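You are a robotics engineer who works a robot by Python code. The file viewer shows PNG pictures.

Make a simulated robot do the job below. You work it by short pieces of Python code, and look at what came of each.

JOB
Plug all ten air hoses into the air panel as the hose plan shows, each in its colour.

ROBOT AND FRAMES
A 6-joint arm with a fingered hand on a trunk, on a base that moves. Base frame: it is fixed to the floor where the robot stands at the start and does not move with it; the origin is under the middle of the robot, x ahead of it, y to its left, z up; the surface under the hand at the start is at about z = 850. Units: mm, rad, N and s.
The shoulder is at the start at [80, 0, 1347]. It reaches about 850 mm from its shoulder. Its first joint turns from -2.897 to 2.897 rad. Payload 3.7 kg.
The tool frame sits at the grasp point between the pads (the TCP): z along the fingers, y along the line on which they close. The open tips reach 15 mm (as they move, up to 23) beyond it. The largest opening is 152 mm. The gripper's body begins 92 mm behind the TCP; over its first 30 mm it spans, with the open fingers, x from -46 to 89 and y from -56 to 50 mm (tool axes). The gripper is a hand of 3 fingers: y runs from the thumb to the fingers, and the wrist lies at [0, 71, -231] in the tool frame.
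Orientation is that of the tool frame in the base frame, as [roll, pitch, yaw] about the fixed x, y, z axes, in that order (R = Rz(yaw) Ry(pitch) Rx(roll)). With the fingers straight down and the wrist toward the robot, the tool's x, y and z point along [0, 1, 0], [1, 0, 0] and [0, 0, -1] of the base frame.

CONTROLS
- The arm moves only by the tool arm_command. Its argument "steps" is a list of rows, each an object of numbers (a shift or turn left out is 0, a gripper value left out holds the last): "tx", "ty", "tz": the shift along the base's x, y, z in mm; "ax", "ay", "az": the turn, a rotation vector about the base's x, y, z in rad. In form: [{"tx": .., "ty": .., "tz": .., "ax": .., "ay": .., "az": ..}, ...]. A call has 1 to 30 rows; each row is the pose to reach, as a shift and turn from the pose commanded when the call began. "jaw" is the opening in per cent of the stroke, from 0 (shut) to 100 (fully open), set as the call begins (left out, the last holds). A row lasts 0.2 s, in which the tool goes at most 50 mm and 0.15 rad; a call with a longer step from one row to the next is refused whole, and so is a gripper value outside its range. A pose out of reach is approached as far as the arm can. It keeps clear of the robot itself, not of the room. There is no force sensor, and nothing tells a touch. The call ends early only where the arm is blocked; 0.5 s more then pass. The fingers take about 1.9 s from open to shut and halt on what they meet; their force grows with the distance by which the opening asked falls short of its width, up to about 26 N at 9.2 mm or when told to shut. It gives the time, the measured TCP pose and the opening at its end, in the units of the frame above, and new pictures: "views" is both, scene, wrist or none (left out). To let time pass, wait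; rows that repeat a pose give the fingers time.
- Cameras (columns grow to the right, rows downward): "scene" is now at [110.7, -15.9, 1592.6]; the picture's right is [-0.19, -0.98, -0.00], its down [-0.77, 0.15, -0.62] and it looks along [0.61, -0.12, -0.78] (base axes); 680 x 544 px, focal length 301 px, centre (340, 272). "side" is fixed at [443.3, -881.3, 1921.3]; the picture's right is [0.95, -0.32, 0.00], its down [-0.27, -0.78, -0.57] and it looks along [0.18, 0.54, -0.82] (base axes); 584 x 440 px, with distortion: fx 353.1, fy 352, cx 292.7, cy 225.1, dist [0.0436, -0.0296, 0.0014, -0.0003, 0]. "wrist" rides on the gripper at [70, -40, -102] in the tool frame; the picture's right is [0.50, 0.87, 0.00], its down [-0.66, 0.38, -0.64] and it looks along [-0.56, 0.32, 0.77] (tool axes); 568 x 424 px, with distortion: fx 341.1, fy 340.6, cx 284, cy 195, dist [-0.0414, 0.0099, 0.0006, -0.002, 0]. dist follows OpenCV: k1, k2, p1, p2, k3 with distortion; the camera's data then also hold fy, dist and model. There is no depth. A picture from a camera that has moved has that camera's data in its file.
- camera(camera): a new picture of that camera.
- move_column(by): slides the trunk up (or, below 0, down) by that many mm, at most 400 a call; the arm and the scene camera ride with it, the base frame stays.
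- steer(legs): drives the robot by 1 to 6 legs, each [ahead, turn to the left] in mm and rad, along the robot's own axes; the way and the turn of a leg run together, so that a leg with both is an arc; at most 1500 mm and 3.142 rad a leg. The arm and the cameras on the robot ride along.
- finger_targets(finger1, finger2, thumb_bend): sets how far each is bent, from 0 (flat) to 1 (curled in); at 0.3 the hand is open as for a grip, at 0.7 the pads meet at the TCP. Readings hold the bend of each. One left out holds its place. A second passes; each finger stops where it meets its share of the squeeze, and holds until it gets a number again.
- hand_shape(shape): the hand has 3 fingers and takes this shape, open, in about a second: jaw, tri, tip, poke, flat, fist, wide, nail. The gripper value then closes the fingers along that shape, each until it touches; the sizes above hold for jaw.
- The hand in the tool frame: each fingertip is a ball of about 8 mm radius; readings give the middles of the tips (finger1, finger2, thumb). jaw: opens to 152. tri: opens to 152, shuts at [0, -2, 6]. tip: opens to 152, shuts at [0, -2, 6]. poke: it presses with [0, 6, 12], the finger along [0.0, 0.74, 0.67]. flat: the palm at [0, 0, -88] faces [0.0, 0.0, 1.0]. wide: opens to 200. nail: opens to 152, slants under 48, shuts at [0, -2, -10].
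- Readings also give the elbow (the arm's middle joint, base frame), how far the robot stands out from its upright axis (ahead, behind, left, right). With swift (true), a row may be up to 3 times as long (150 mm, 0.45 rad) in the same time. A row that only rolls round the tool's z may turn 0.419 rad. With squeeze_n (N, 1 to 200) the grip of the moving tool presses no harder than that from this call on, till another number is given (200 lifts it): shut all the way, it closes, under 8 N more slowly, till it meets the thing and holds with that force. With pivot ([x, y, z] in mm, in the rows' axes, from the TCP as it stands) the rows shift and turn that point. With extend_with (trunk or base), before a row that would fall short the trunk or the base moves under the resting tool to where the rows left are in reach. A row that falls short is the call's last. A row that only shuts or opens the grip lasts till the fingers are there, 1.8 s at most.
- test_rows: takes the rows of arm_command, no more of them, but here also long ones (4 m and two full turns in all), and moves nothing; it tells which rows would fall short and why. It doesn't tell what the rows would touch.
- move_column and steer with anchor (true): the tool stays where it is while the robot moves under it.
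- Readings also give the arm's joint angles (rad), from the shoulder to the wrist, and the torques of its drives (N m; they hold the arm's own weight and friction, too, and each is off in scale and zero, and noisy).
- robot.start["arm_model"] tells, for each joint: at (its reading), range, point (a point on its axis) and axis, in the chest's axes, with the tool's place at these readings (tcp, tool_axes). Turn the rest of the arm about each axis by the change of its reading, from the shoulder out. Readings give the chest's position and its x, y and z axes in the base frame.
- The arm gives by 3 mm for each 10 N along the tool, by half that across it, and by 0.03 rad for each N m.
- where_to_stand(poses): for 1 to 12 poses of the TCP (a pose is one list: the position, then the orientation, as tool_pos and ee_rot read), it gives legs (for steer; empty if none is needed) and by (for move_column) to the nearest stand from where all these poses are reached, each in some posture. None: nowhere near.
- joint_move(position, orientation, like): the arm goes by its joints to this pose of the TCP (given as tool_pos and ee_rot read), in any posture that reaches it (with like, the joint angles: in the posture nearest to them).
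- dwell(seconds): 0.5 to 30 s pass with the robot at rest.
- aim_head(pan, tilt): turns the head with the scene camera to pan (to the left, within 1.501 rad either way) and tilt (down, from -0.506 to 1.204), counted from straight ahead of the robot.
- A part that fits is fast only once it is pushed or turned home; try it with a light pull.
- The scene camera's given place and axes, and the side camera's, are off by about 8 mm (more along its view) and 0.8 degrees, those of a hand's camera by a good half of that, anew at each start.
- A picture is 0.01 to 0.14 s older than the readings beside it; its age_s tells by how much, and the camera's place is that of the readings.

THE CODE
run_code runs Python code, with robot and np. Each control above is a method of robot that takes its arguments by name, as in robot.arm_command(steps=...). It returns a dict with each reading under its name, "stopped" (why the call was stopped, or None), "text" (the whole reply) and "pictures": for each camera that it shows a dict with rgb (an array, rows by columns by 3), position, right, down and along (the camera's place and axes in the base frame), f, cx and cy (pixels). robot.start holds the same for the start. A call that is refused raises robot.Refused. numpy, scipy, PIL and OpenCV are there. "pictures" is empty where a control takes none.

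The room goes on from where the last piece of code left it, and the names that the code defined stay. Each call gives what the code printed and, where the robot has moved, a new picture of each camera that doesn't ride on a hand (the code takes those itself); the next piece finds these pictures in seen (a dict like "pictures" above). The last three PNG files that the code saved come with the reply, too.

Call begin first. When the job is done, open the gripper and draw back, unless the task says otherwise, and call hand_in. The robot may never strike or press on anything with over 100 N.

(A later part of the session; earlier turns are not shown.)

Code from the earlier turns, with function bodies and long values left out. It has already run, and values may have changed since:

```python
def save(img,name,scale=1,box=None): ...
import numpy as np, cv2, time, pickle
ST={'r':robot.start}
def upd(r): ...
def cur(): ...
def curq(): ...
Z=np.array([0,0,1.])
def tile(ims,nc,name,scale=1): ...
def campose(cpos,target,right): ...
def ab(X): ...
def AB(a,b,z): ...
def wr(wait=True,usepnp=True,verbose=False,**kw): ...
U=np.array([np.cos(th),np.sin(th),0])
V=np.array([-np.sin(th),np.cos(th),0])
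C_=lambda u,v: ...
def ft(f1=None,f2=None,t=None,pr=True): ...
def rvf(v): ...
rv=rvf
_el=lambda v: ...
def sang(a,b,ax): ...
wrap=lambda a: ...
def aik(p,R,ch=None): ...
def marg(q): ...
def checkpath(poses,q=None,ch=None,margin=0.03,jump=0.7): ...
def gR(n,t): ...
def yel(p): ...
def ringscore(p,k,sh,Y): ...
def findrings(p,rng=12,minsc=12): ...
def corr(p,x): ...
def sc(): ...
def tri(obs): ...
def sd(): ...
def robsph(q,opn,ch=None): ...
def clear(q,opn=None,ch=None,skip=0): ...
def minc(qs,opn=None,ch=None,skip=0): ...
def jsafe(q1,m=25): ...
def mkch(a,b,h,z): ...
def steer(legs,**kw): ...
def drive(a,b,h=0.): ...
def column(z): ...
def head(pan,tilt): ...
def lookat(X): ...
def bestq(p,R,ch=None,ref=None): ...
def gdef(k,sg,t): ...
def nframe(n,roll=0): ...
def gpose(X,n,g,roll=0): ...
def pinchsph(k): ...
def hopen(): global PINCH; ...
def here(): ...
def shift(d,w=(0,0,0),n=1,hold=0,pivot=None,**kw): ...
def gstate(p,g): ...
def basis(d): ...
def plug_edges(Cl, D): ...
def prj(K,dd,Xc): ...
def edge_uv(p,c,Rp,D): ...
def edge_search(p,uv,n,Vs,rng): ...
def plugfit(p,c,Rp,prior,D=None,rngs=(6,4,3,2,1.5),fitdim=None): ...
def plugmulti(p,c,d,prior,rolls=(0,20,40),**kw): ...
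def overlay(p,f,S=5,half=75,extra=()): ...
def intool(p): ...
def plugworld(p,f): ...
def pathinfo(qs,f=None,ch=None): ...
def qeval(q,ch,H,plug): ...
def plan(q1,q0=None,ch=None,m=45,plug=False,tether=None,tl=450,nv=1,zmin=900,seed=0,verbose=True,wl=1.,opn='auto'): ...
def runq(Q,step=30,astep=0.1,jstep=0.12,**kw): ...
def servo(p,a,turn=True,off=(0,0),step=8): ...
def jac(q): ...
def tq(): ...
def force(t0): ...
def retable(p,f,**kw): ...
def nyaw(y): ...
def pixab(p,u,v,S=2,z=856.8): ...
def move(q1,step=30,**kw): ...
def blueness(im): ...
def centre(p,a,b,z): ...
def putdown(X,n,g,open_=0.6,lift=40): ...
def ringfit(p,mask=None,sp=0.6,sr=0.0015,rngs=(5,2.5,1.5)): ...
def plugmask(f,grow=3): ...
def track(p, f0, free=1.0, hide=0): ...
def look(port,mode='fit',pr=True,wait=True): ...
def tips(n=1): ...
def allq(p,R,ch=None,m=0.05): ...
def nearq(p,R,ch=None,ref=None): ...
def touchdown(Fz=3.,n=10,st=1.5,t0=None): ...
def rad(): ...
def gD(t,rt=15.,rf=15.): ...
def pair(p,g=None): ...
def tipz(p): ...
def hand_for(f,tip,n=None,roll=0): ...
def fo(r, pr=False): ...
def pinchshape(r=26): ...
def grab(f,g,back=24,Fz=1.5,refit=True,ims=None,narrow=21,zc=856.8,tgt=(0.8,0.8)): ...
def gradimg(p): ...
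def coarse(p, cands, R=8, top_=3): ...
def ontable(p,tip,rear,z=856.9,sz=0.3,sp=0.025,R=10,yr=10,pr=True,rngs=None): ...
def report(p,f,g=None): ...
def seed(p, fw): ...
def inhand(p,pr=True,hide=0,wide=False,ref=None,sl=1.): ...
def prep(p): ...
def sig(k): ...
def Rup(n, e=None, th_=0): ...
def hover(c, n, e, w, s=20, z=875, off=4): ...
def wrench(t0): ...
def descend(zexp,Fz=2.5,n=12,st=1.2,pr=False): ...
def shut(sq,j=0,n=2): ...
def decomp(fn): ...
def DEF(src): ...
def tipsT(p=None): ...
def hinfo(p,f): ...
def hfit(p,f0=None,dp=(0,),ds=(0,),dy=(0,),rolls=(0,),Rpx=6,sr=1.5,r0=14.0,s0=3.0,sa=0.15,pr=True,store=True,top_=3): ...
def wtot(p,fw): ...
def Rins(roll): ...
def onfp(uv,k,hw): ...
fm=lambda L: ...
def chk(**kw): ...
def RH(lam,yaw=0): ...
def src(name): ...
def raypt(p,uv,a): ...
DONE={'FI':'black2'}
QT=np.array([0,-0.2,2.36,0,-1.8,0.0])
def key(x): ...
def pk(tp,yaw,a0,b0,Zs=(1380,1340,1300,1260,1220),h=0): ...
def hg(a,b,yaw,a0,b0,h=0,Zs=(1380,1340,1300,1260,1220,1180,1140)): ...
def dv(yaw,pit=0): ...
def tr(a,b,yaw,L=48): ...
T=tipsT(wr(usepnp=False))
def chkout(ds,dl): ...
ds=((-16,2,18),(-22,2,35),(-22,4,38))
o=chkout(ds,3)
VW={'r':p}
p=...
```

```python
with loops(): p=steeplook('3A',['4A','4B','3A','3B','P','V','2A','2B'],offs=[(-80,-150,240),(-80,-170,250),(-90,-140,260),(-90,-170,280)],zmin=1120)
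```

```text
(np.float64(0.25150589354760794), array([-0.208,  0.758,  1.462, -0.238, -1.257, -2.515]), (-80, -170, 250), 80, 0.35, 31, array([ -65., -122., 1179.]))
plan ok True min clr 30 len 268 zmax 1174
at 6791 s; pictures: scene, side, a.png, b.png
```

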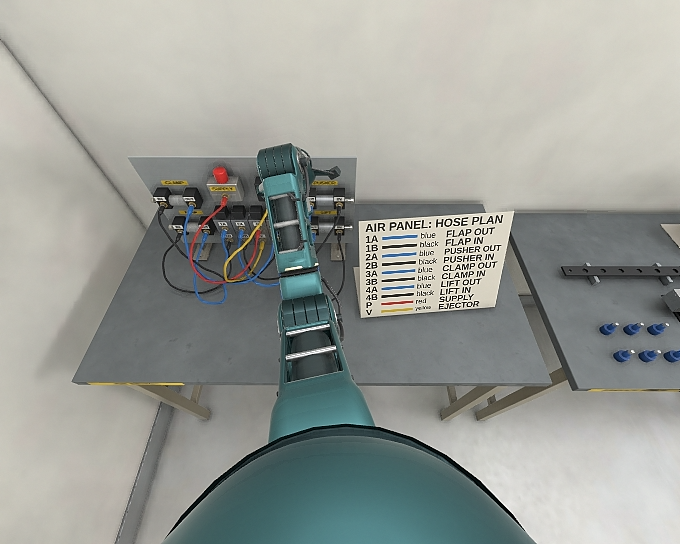

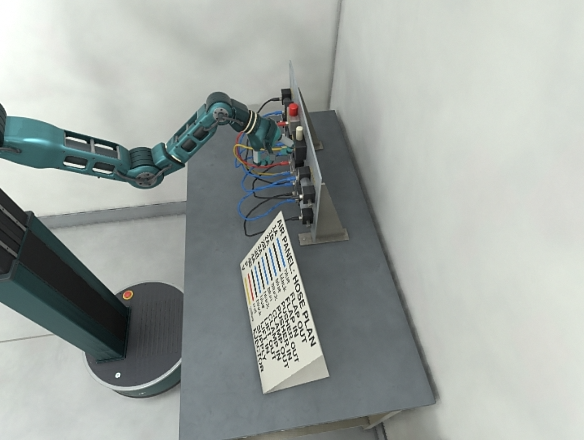

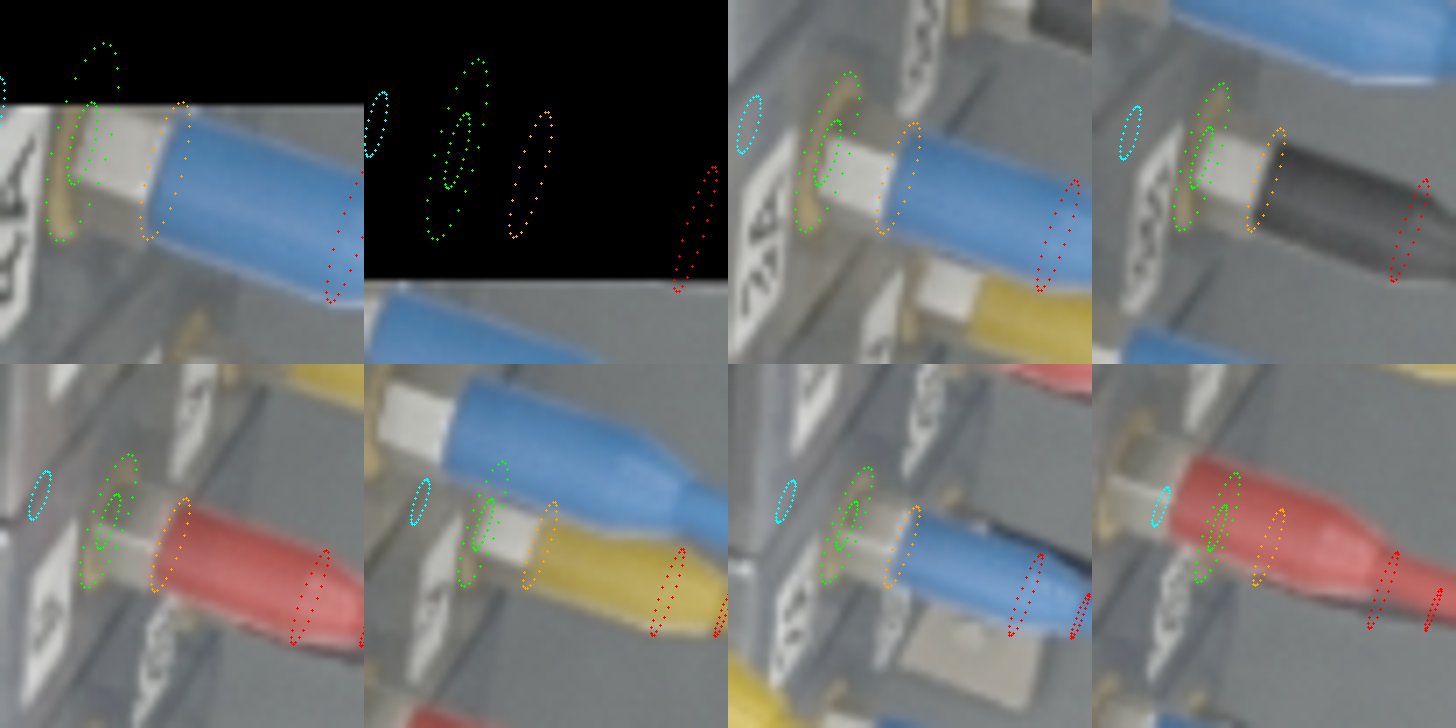

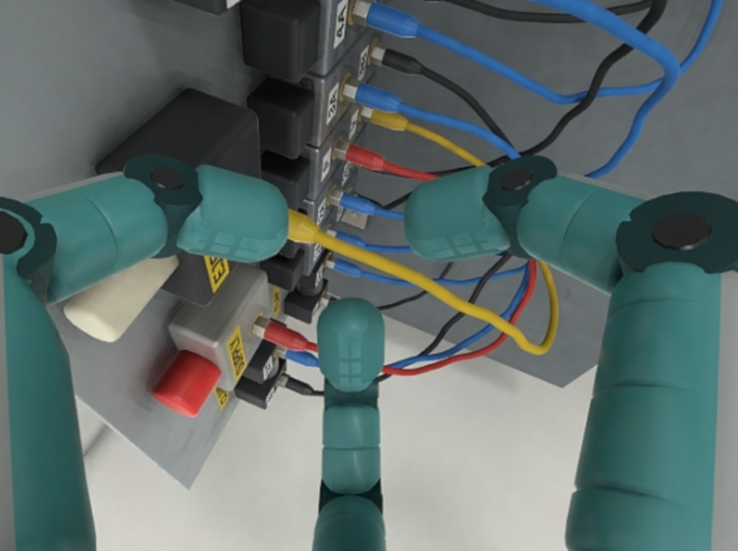

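```python
shift(-45*V+15*Z,n=4,hold=1)
p=wr(usepnp=False); ringfit(p,None); ims=seatview(p,['4B','4A','EJ','SU'],S=7,half=26)
with loops():
    q=steep('EJ',[(-80,-100,150),(-80,-60,160),(-80,0,170)]); move(q,zmin=1150)
p=wr(usepnp=False); ringfit(p,None); ims+=seatview(p,['EJ','SU','2B','1B'],S=7,half=26)
tile(ims,4,'a.png',1.0); save(p['rgb'],'b.png',1.3)
```

```text
(np.float64(0.37804872702302805), array([-0.315,  0.65 ,  1.583, -0.279, -0.966, -2.644]), (-80, -100, 150), 60, 0.35, 35, array([ -58.,  -68., 1201.]))
plan ok True min clr 33 len 155 zmax 1206
at 6804 s; pictures: scene, side, a.png, b.png
```

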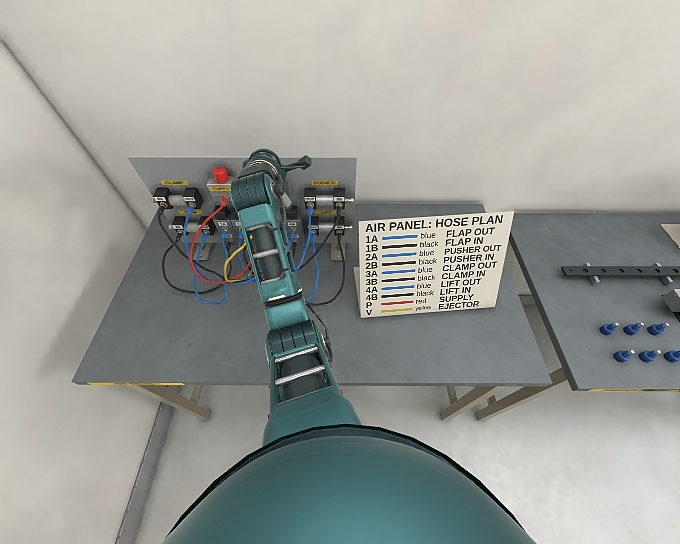

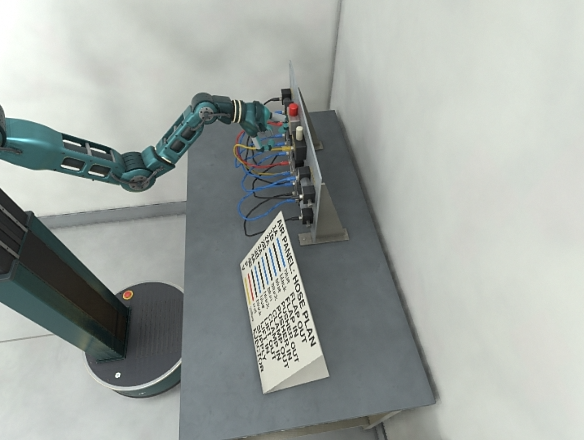

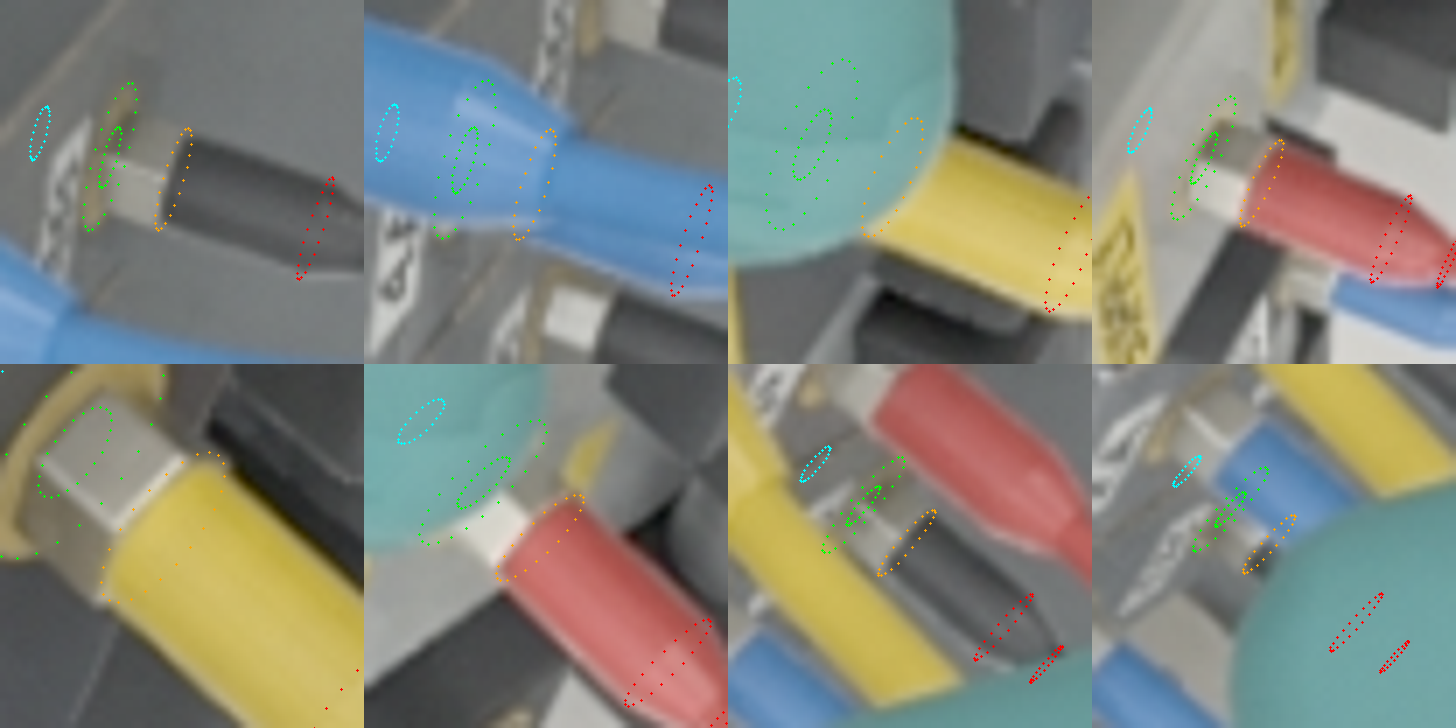

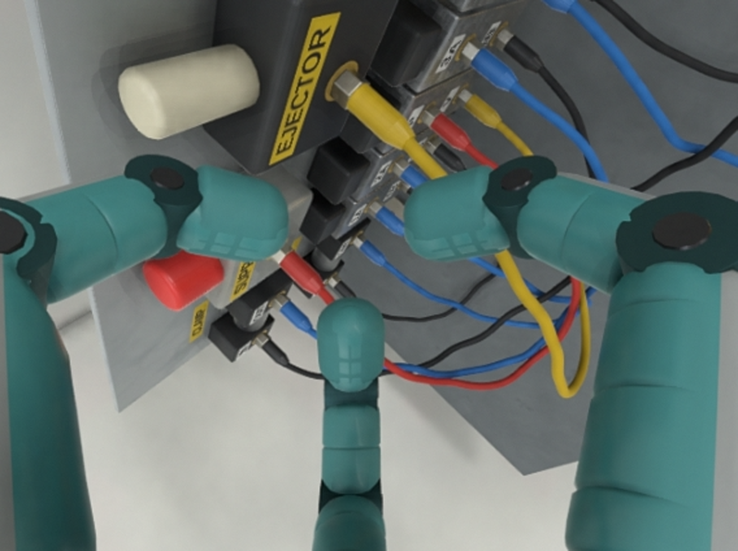

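```python
ims=seatview(p,['1A','FO','CO','CI'],S=7,half=26)
with loops():
    q=steep('1A',[(-80,-100,260),(-85,-80,270),(-90,-100,280),(-90,-60,290),(-100,-120,290)])
    if q is not None: move(q,zmin=1150)
p=wr(usepnp=False); ringfit(p,None); ims+=seatview(p,['1A','1B','2A','2B'],S=7,half=26)
tile(ims,4,'a.png',1.0); save(p['rgb'],'b.png',1.3)
```

```text
(np.float64(0.15738187844965063), array([-0.707,  1.095,  0.678, -0.901, -1.003, -2.248]), (-90, -60, 290), 60, 0.35, 26, array([ -79.,  102., 1184.]))
plan ok True min clr 35 len 186 zmax 1202
at 6816 s; pictures: scene, side, a.png, b.png
```

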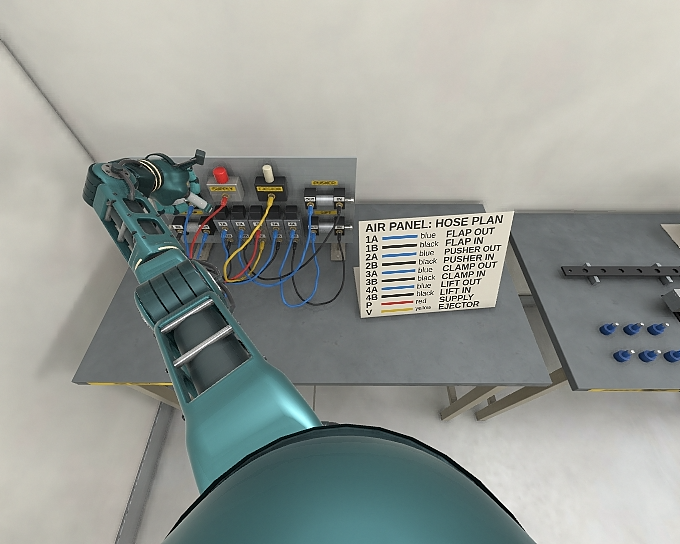

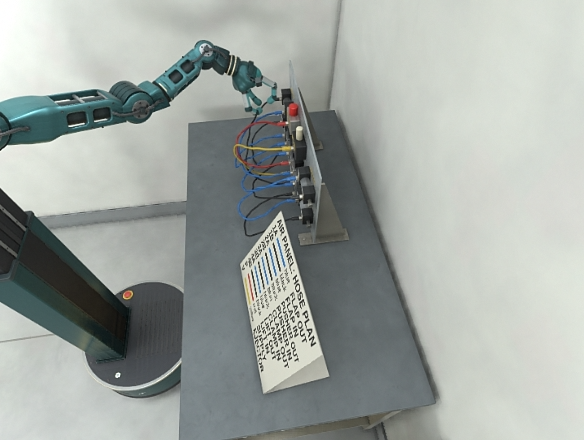

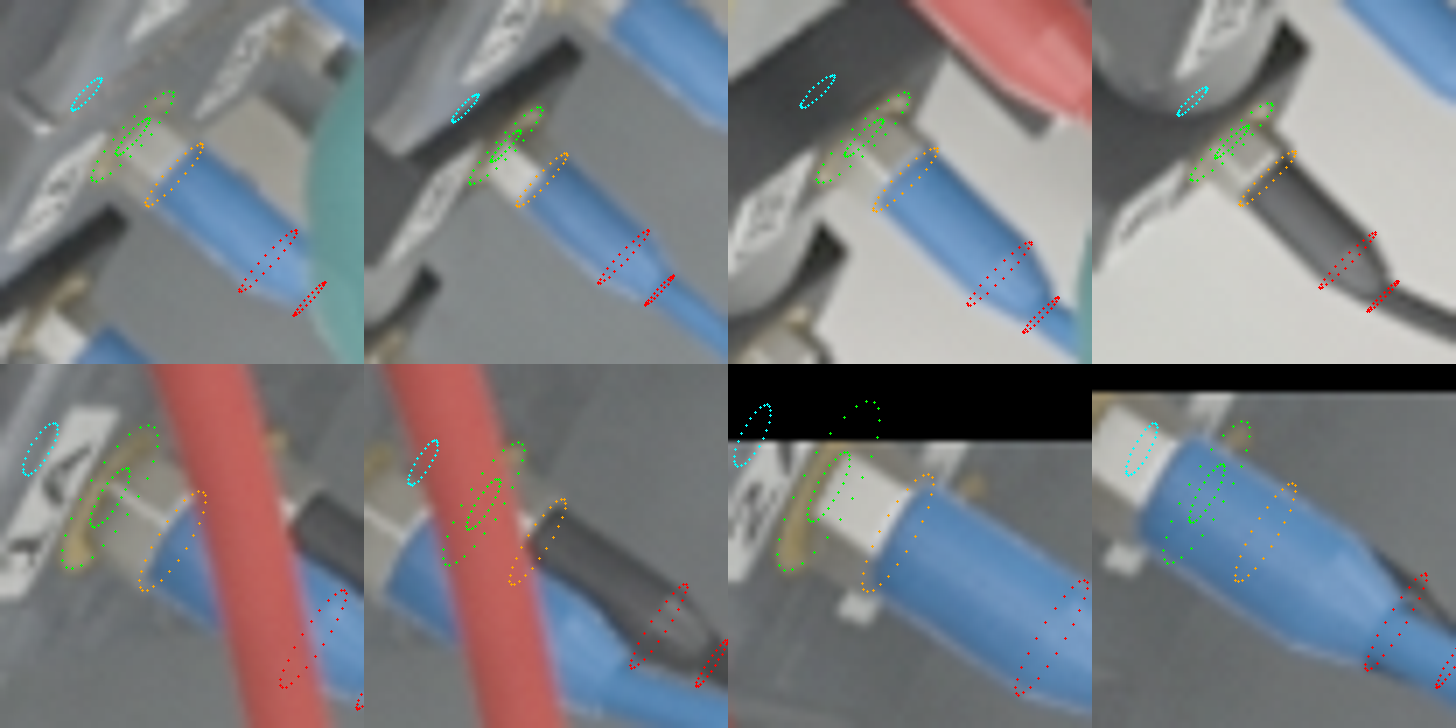

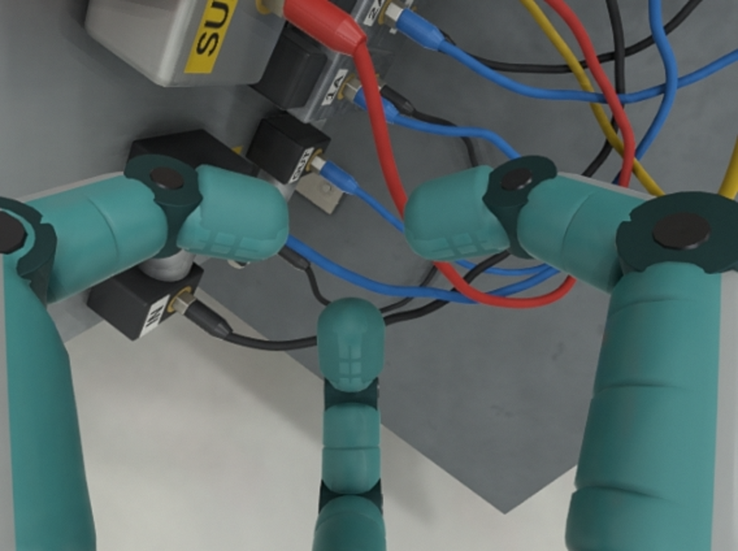

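```python
shift(-60*U+30*Z,n=5)
with loops(): move(QT.copy(),zmin=1000)
toa(-800,False)
# wrist view from the front
best=None
for cp in (AB(-470,-20,1130),AB(-450,-20,1180),AB(-480,-40,1200)):
    Tg=AB(-60,0,1020); d_=Tg-cp; d_/=np.linalg.norm(d_); r0=np.cross(d_,Z); r0/=np.linalg.norm(r0)
    for ro in np.radians(np.arange(0,360,20)):
        X,R=campose(cp,Tg,rv(d_*ro)@r0); q=bestq(X,R)
        if q is None or qm(q)<0.1: continue
        with loops(): c=min(clear(q,100).values())
        if c<40 or selfclr(q,100)<30: continue
        s=min(qm(q),0.3)-0.03*np.abs(q-curq()).sum()
        if best is None or s>best[0]: best=(s,q,ab(cp).round(),round(np.degrees(ro)),round(c))
print(best)
s_=sc(); save(s_['rgb'],'s.png',3.6,(120,135,530,330))
```

```text
plan ok True min clr 110 len 417 zmax 1213 
(np.float64(0.25524127524275936), array([-0.277, -0.029,  2.119,  0.611, -1.657,  0.03 ]), array([-470.,  -20., 1130.]), 260, 68)
at 6832 s; pictures: scene, side, s.png
```

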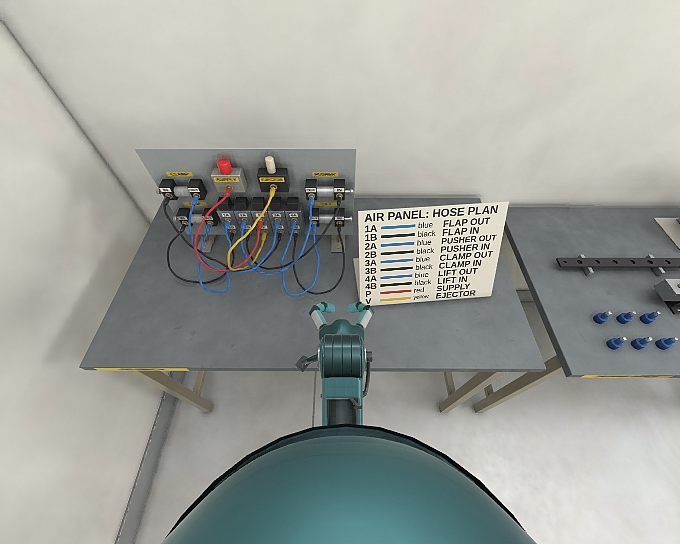

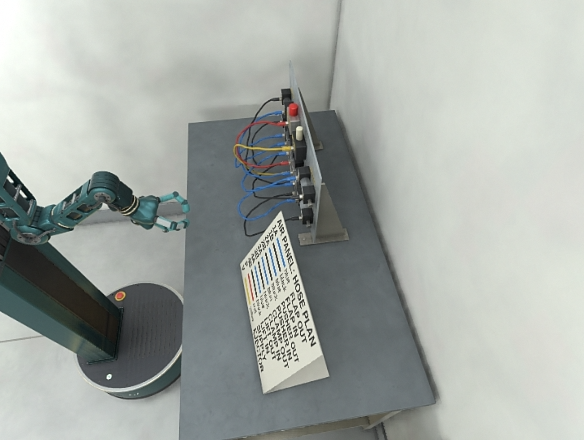

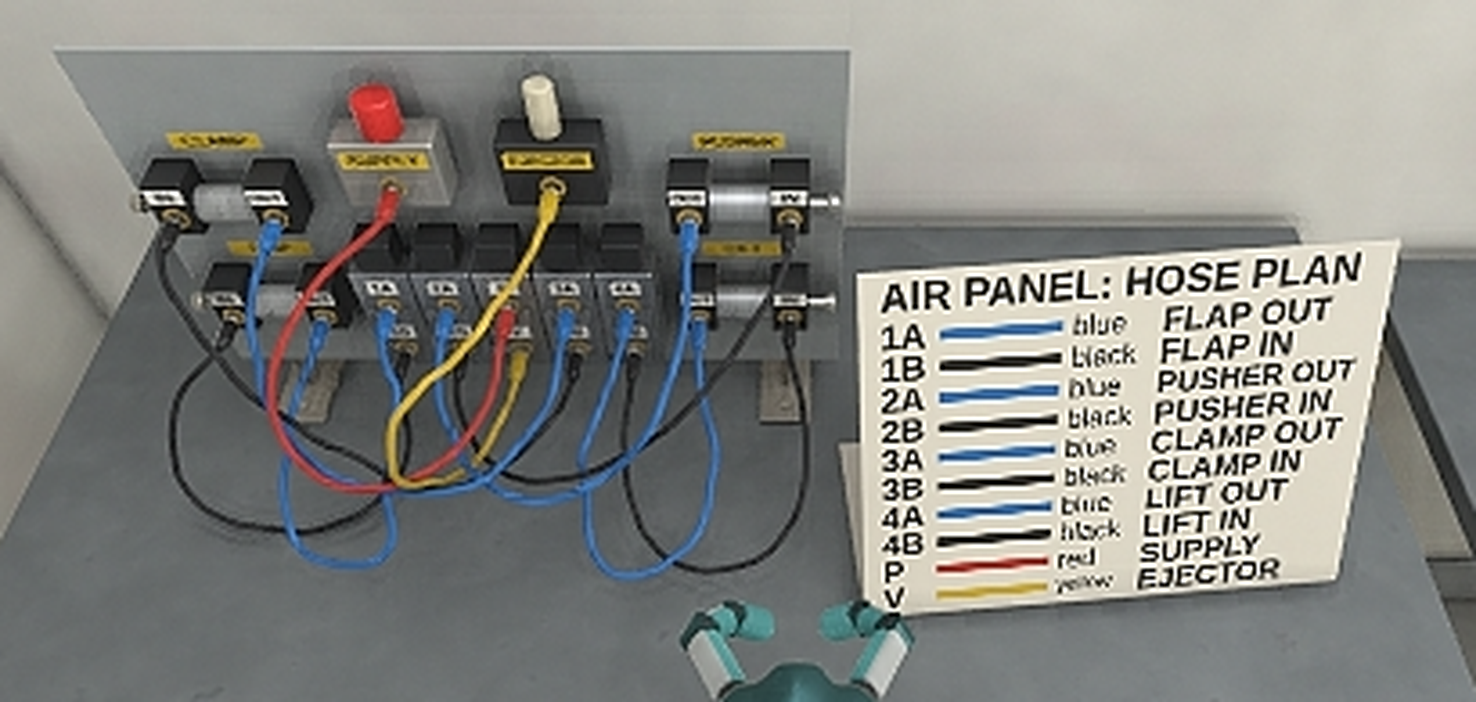

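```python
with loops(): move(best[1],zmin=980)
shape('jaw',100)
p=wr(usepnp=False); im=np.rot90(p['rgb'],1 if best[3]>180 else -1); save(np.ascontiguousarray(p['rgb']),'a.png',2.2)
print(ab(cur()[0]))
```

```text
plan ok True min clr 183 len 245 zmax 1095 
[-342.893   -8.756 1094.1  ]
at 6837 s; pictures: scene, side, a.png
```

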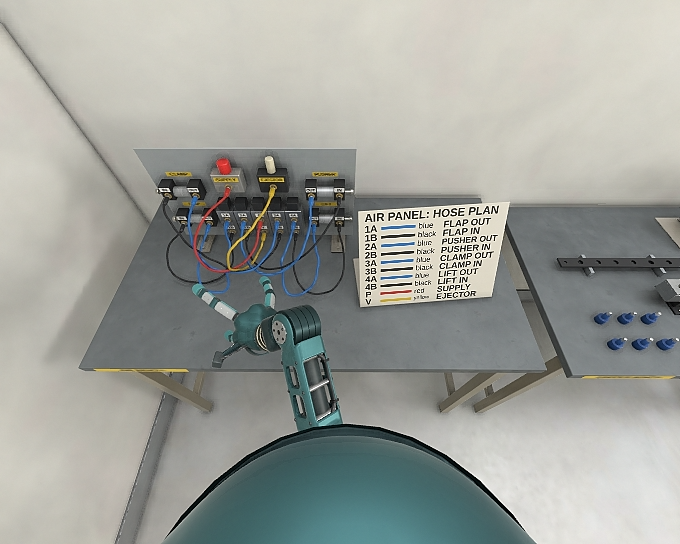

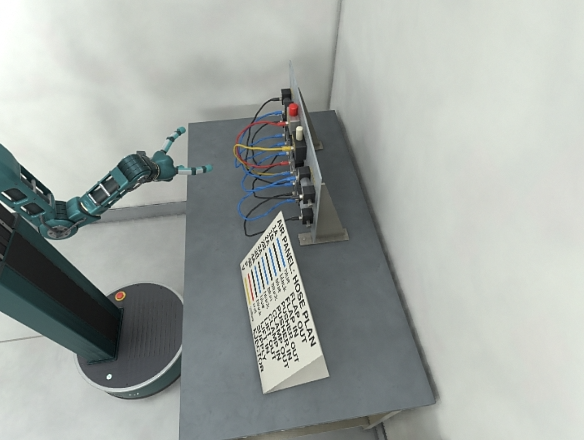

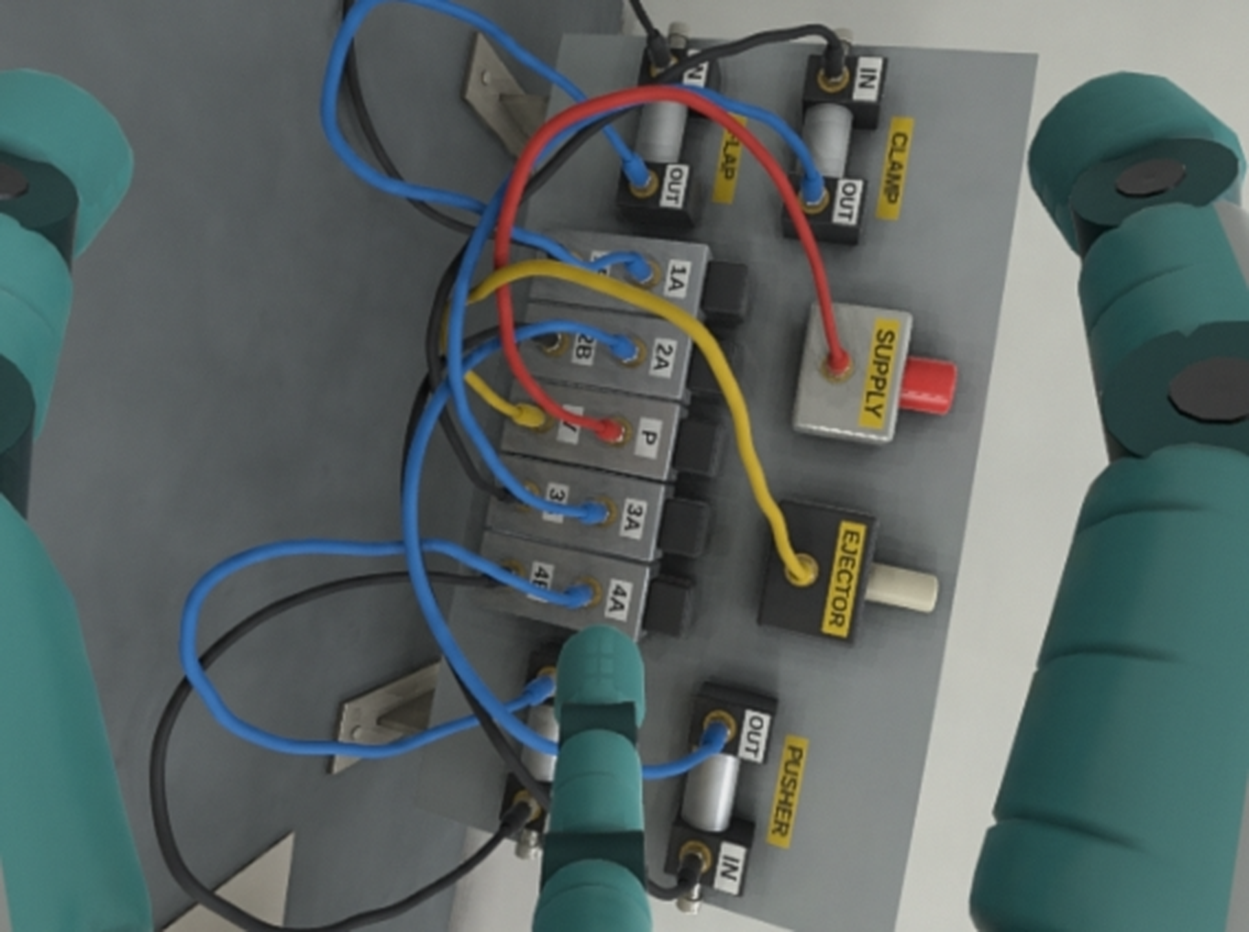

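```python
s0=sd()
toa(-950,False)
upd(robot.dwell(seconds=10))
s1=sd(); print(ab(cur()[0]),ST['r']['opening'])
st=robot.start['pictures'].get('side')
ims=[s1['rgb']] if st is None else [st['rgb'],s1['rgb']]
tile(ims,2,'a.png',1.2)
tile([s0['rgb'][85:250,215:335],s1['rgb'][85:250,215:335]],2,'b.png',5)
```

```text
[-492.853  -10.493 1095.7  ] 151.4
at 6848 s; pictures: scene, side, a.png, b.png
```

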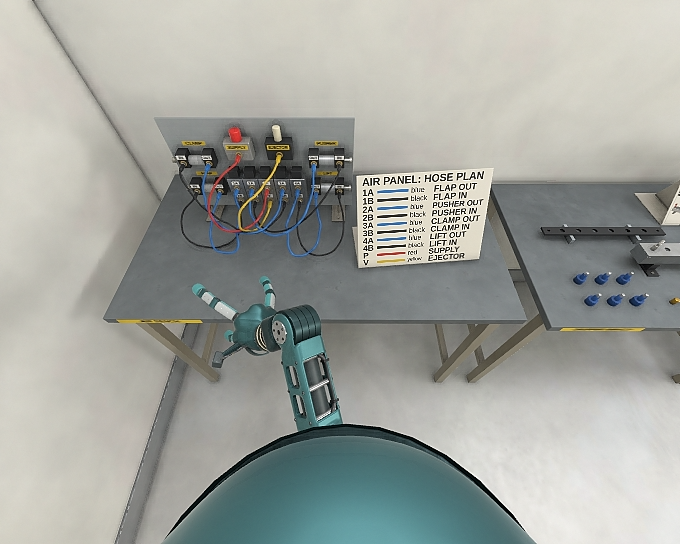

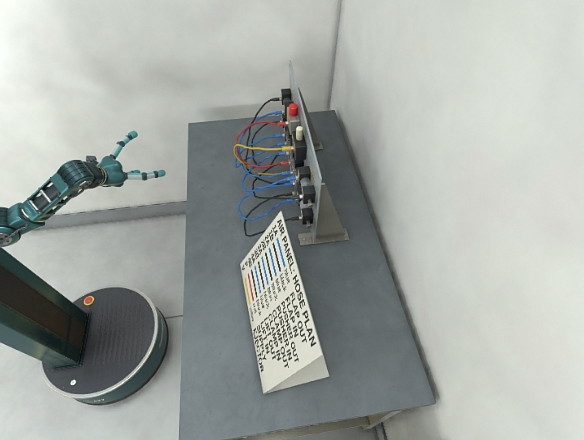

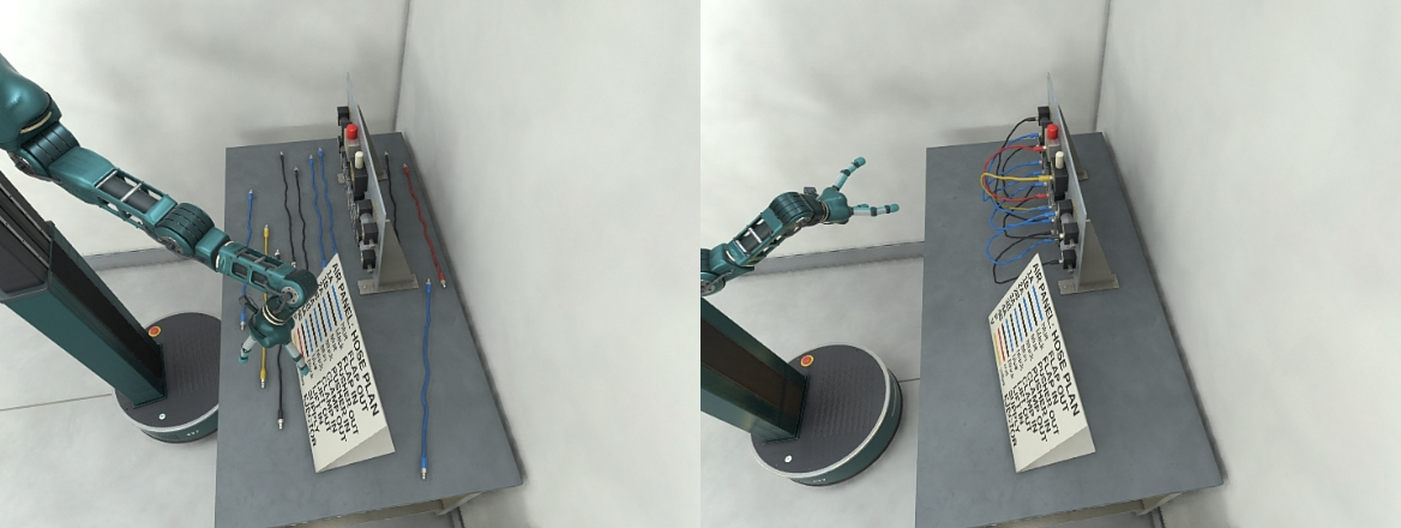

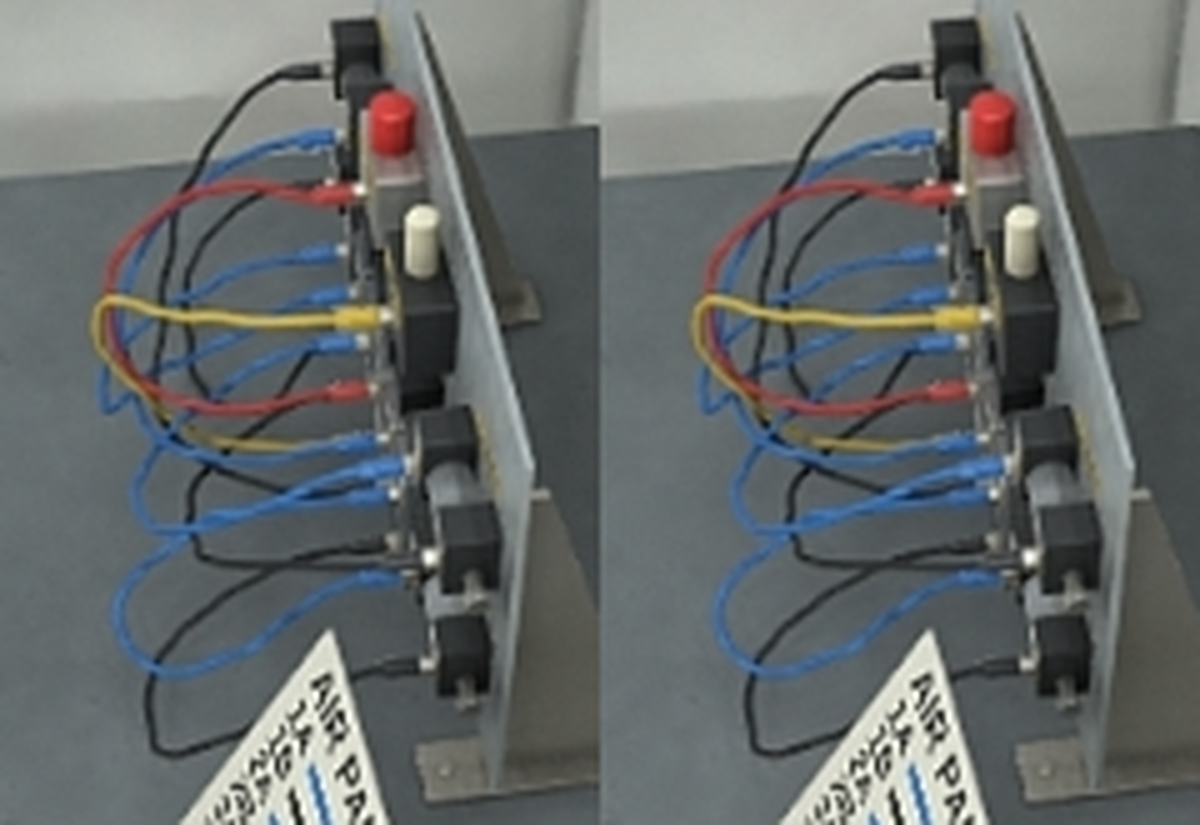

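Request:
hand_in()

```text
Handed in.
```

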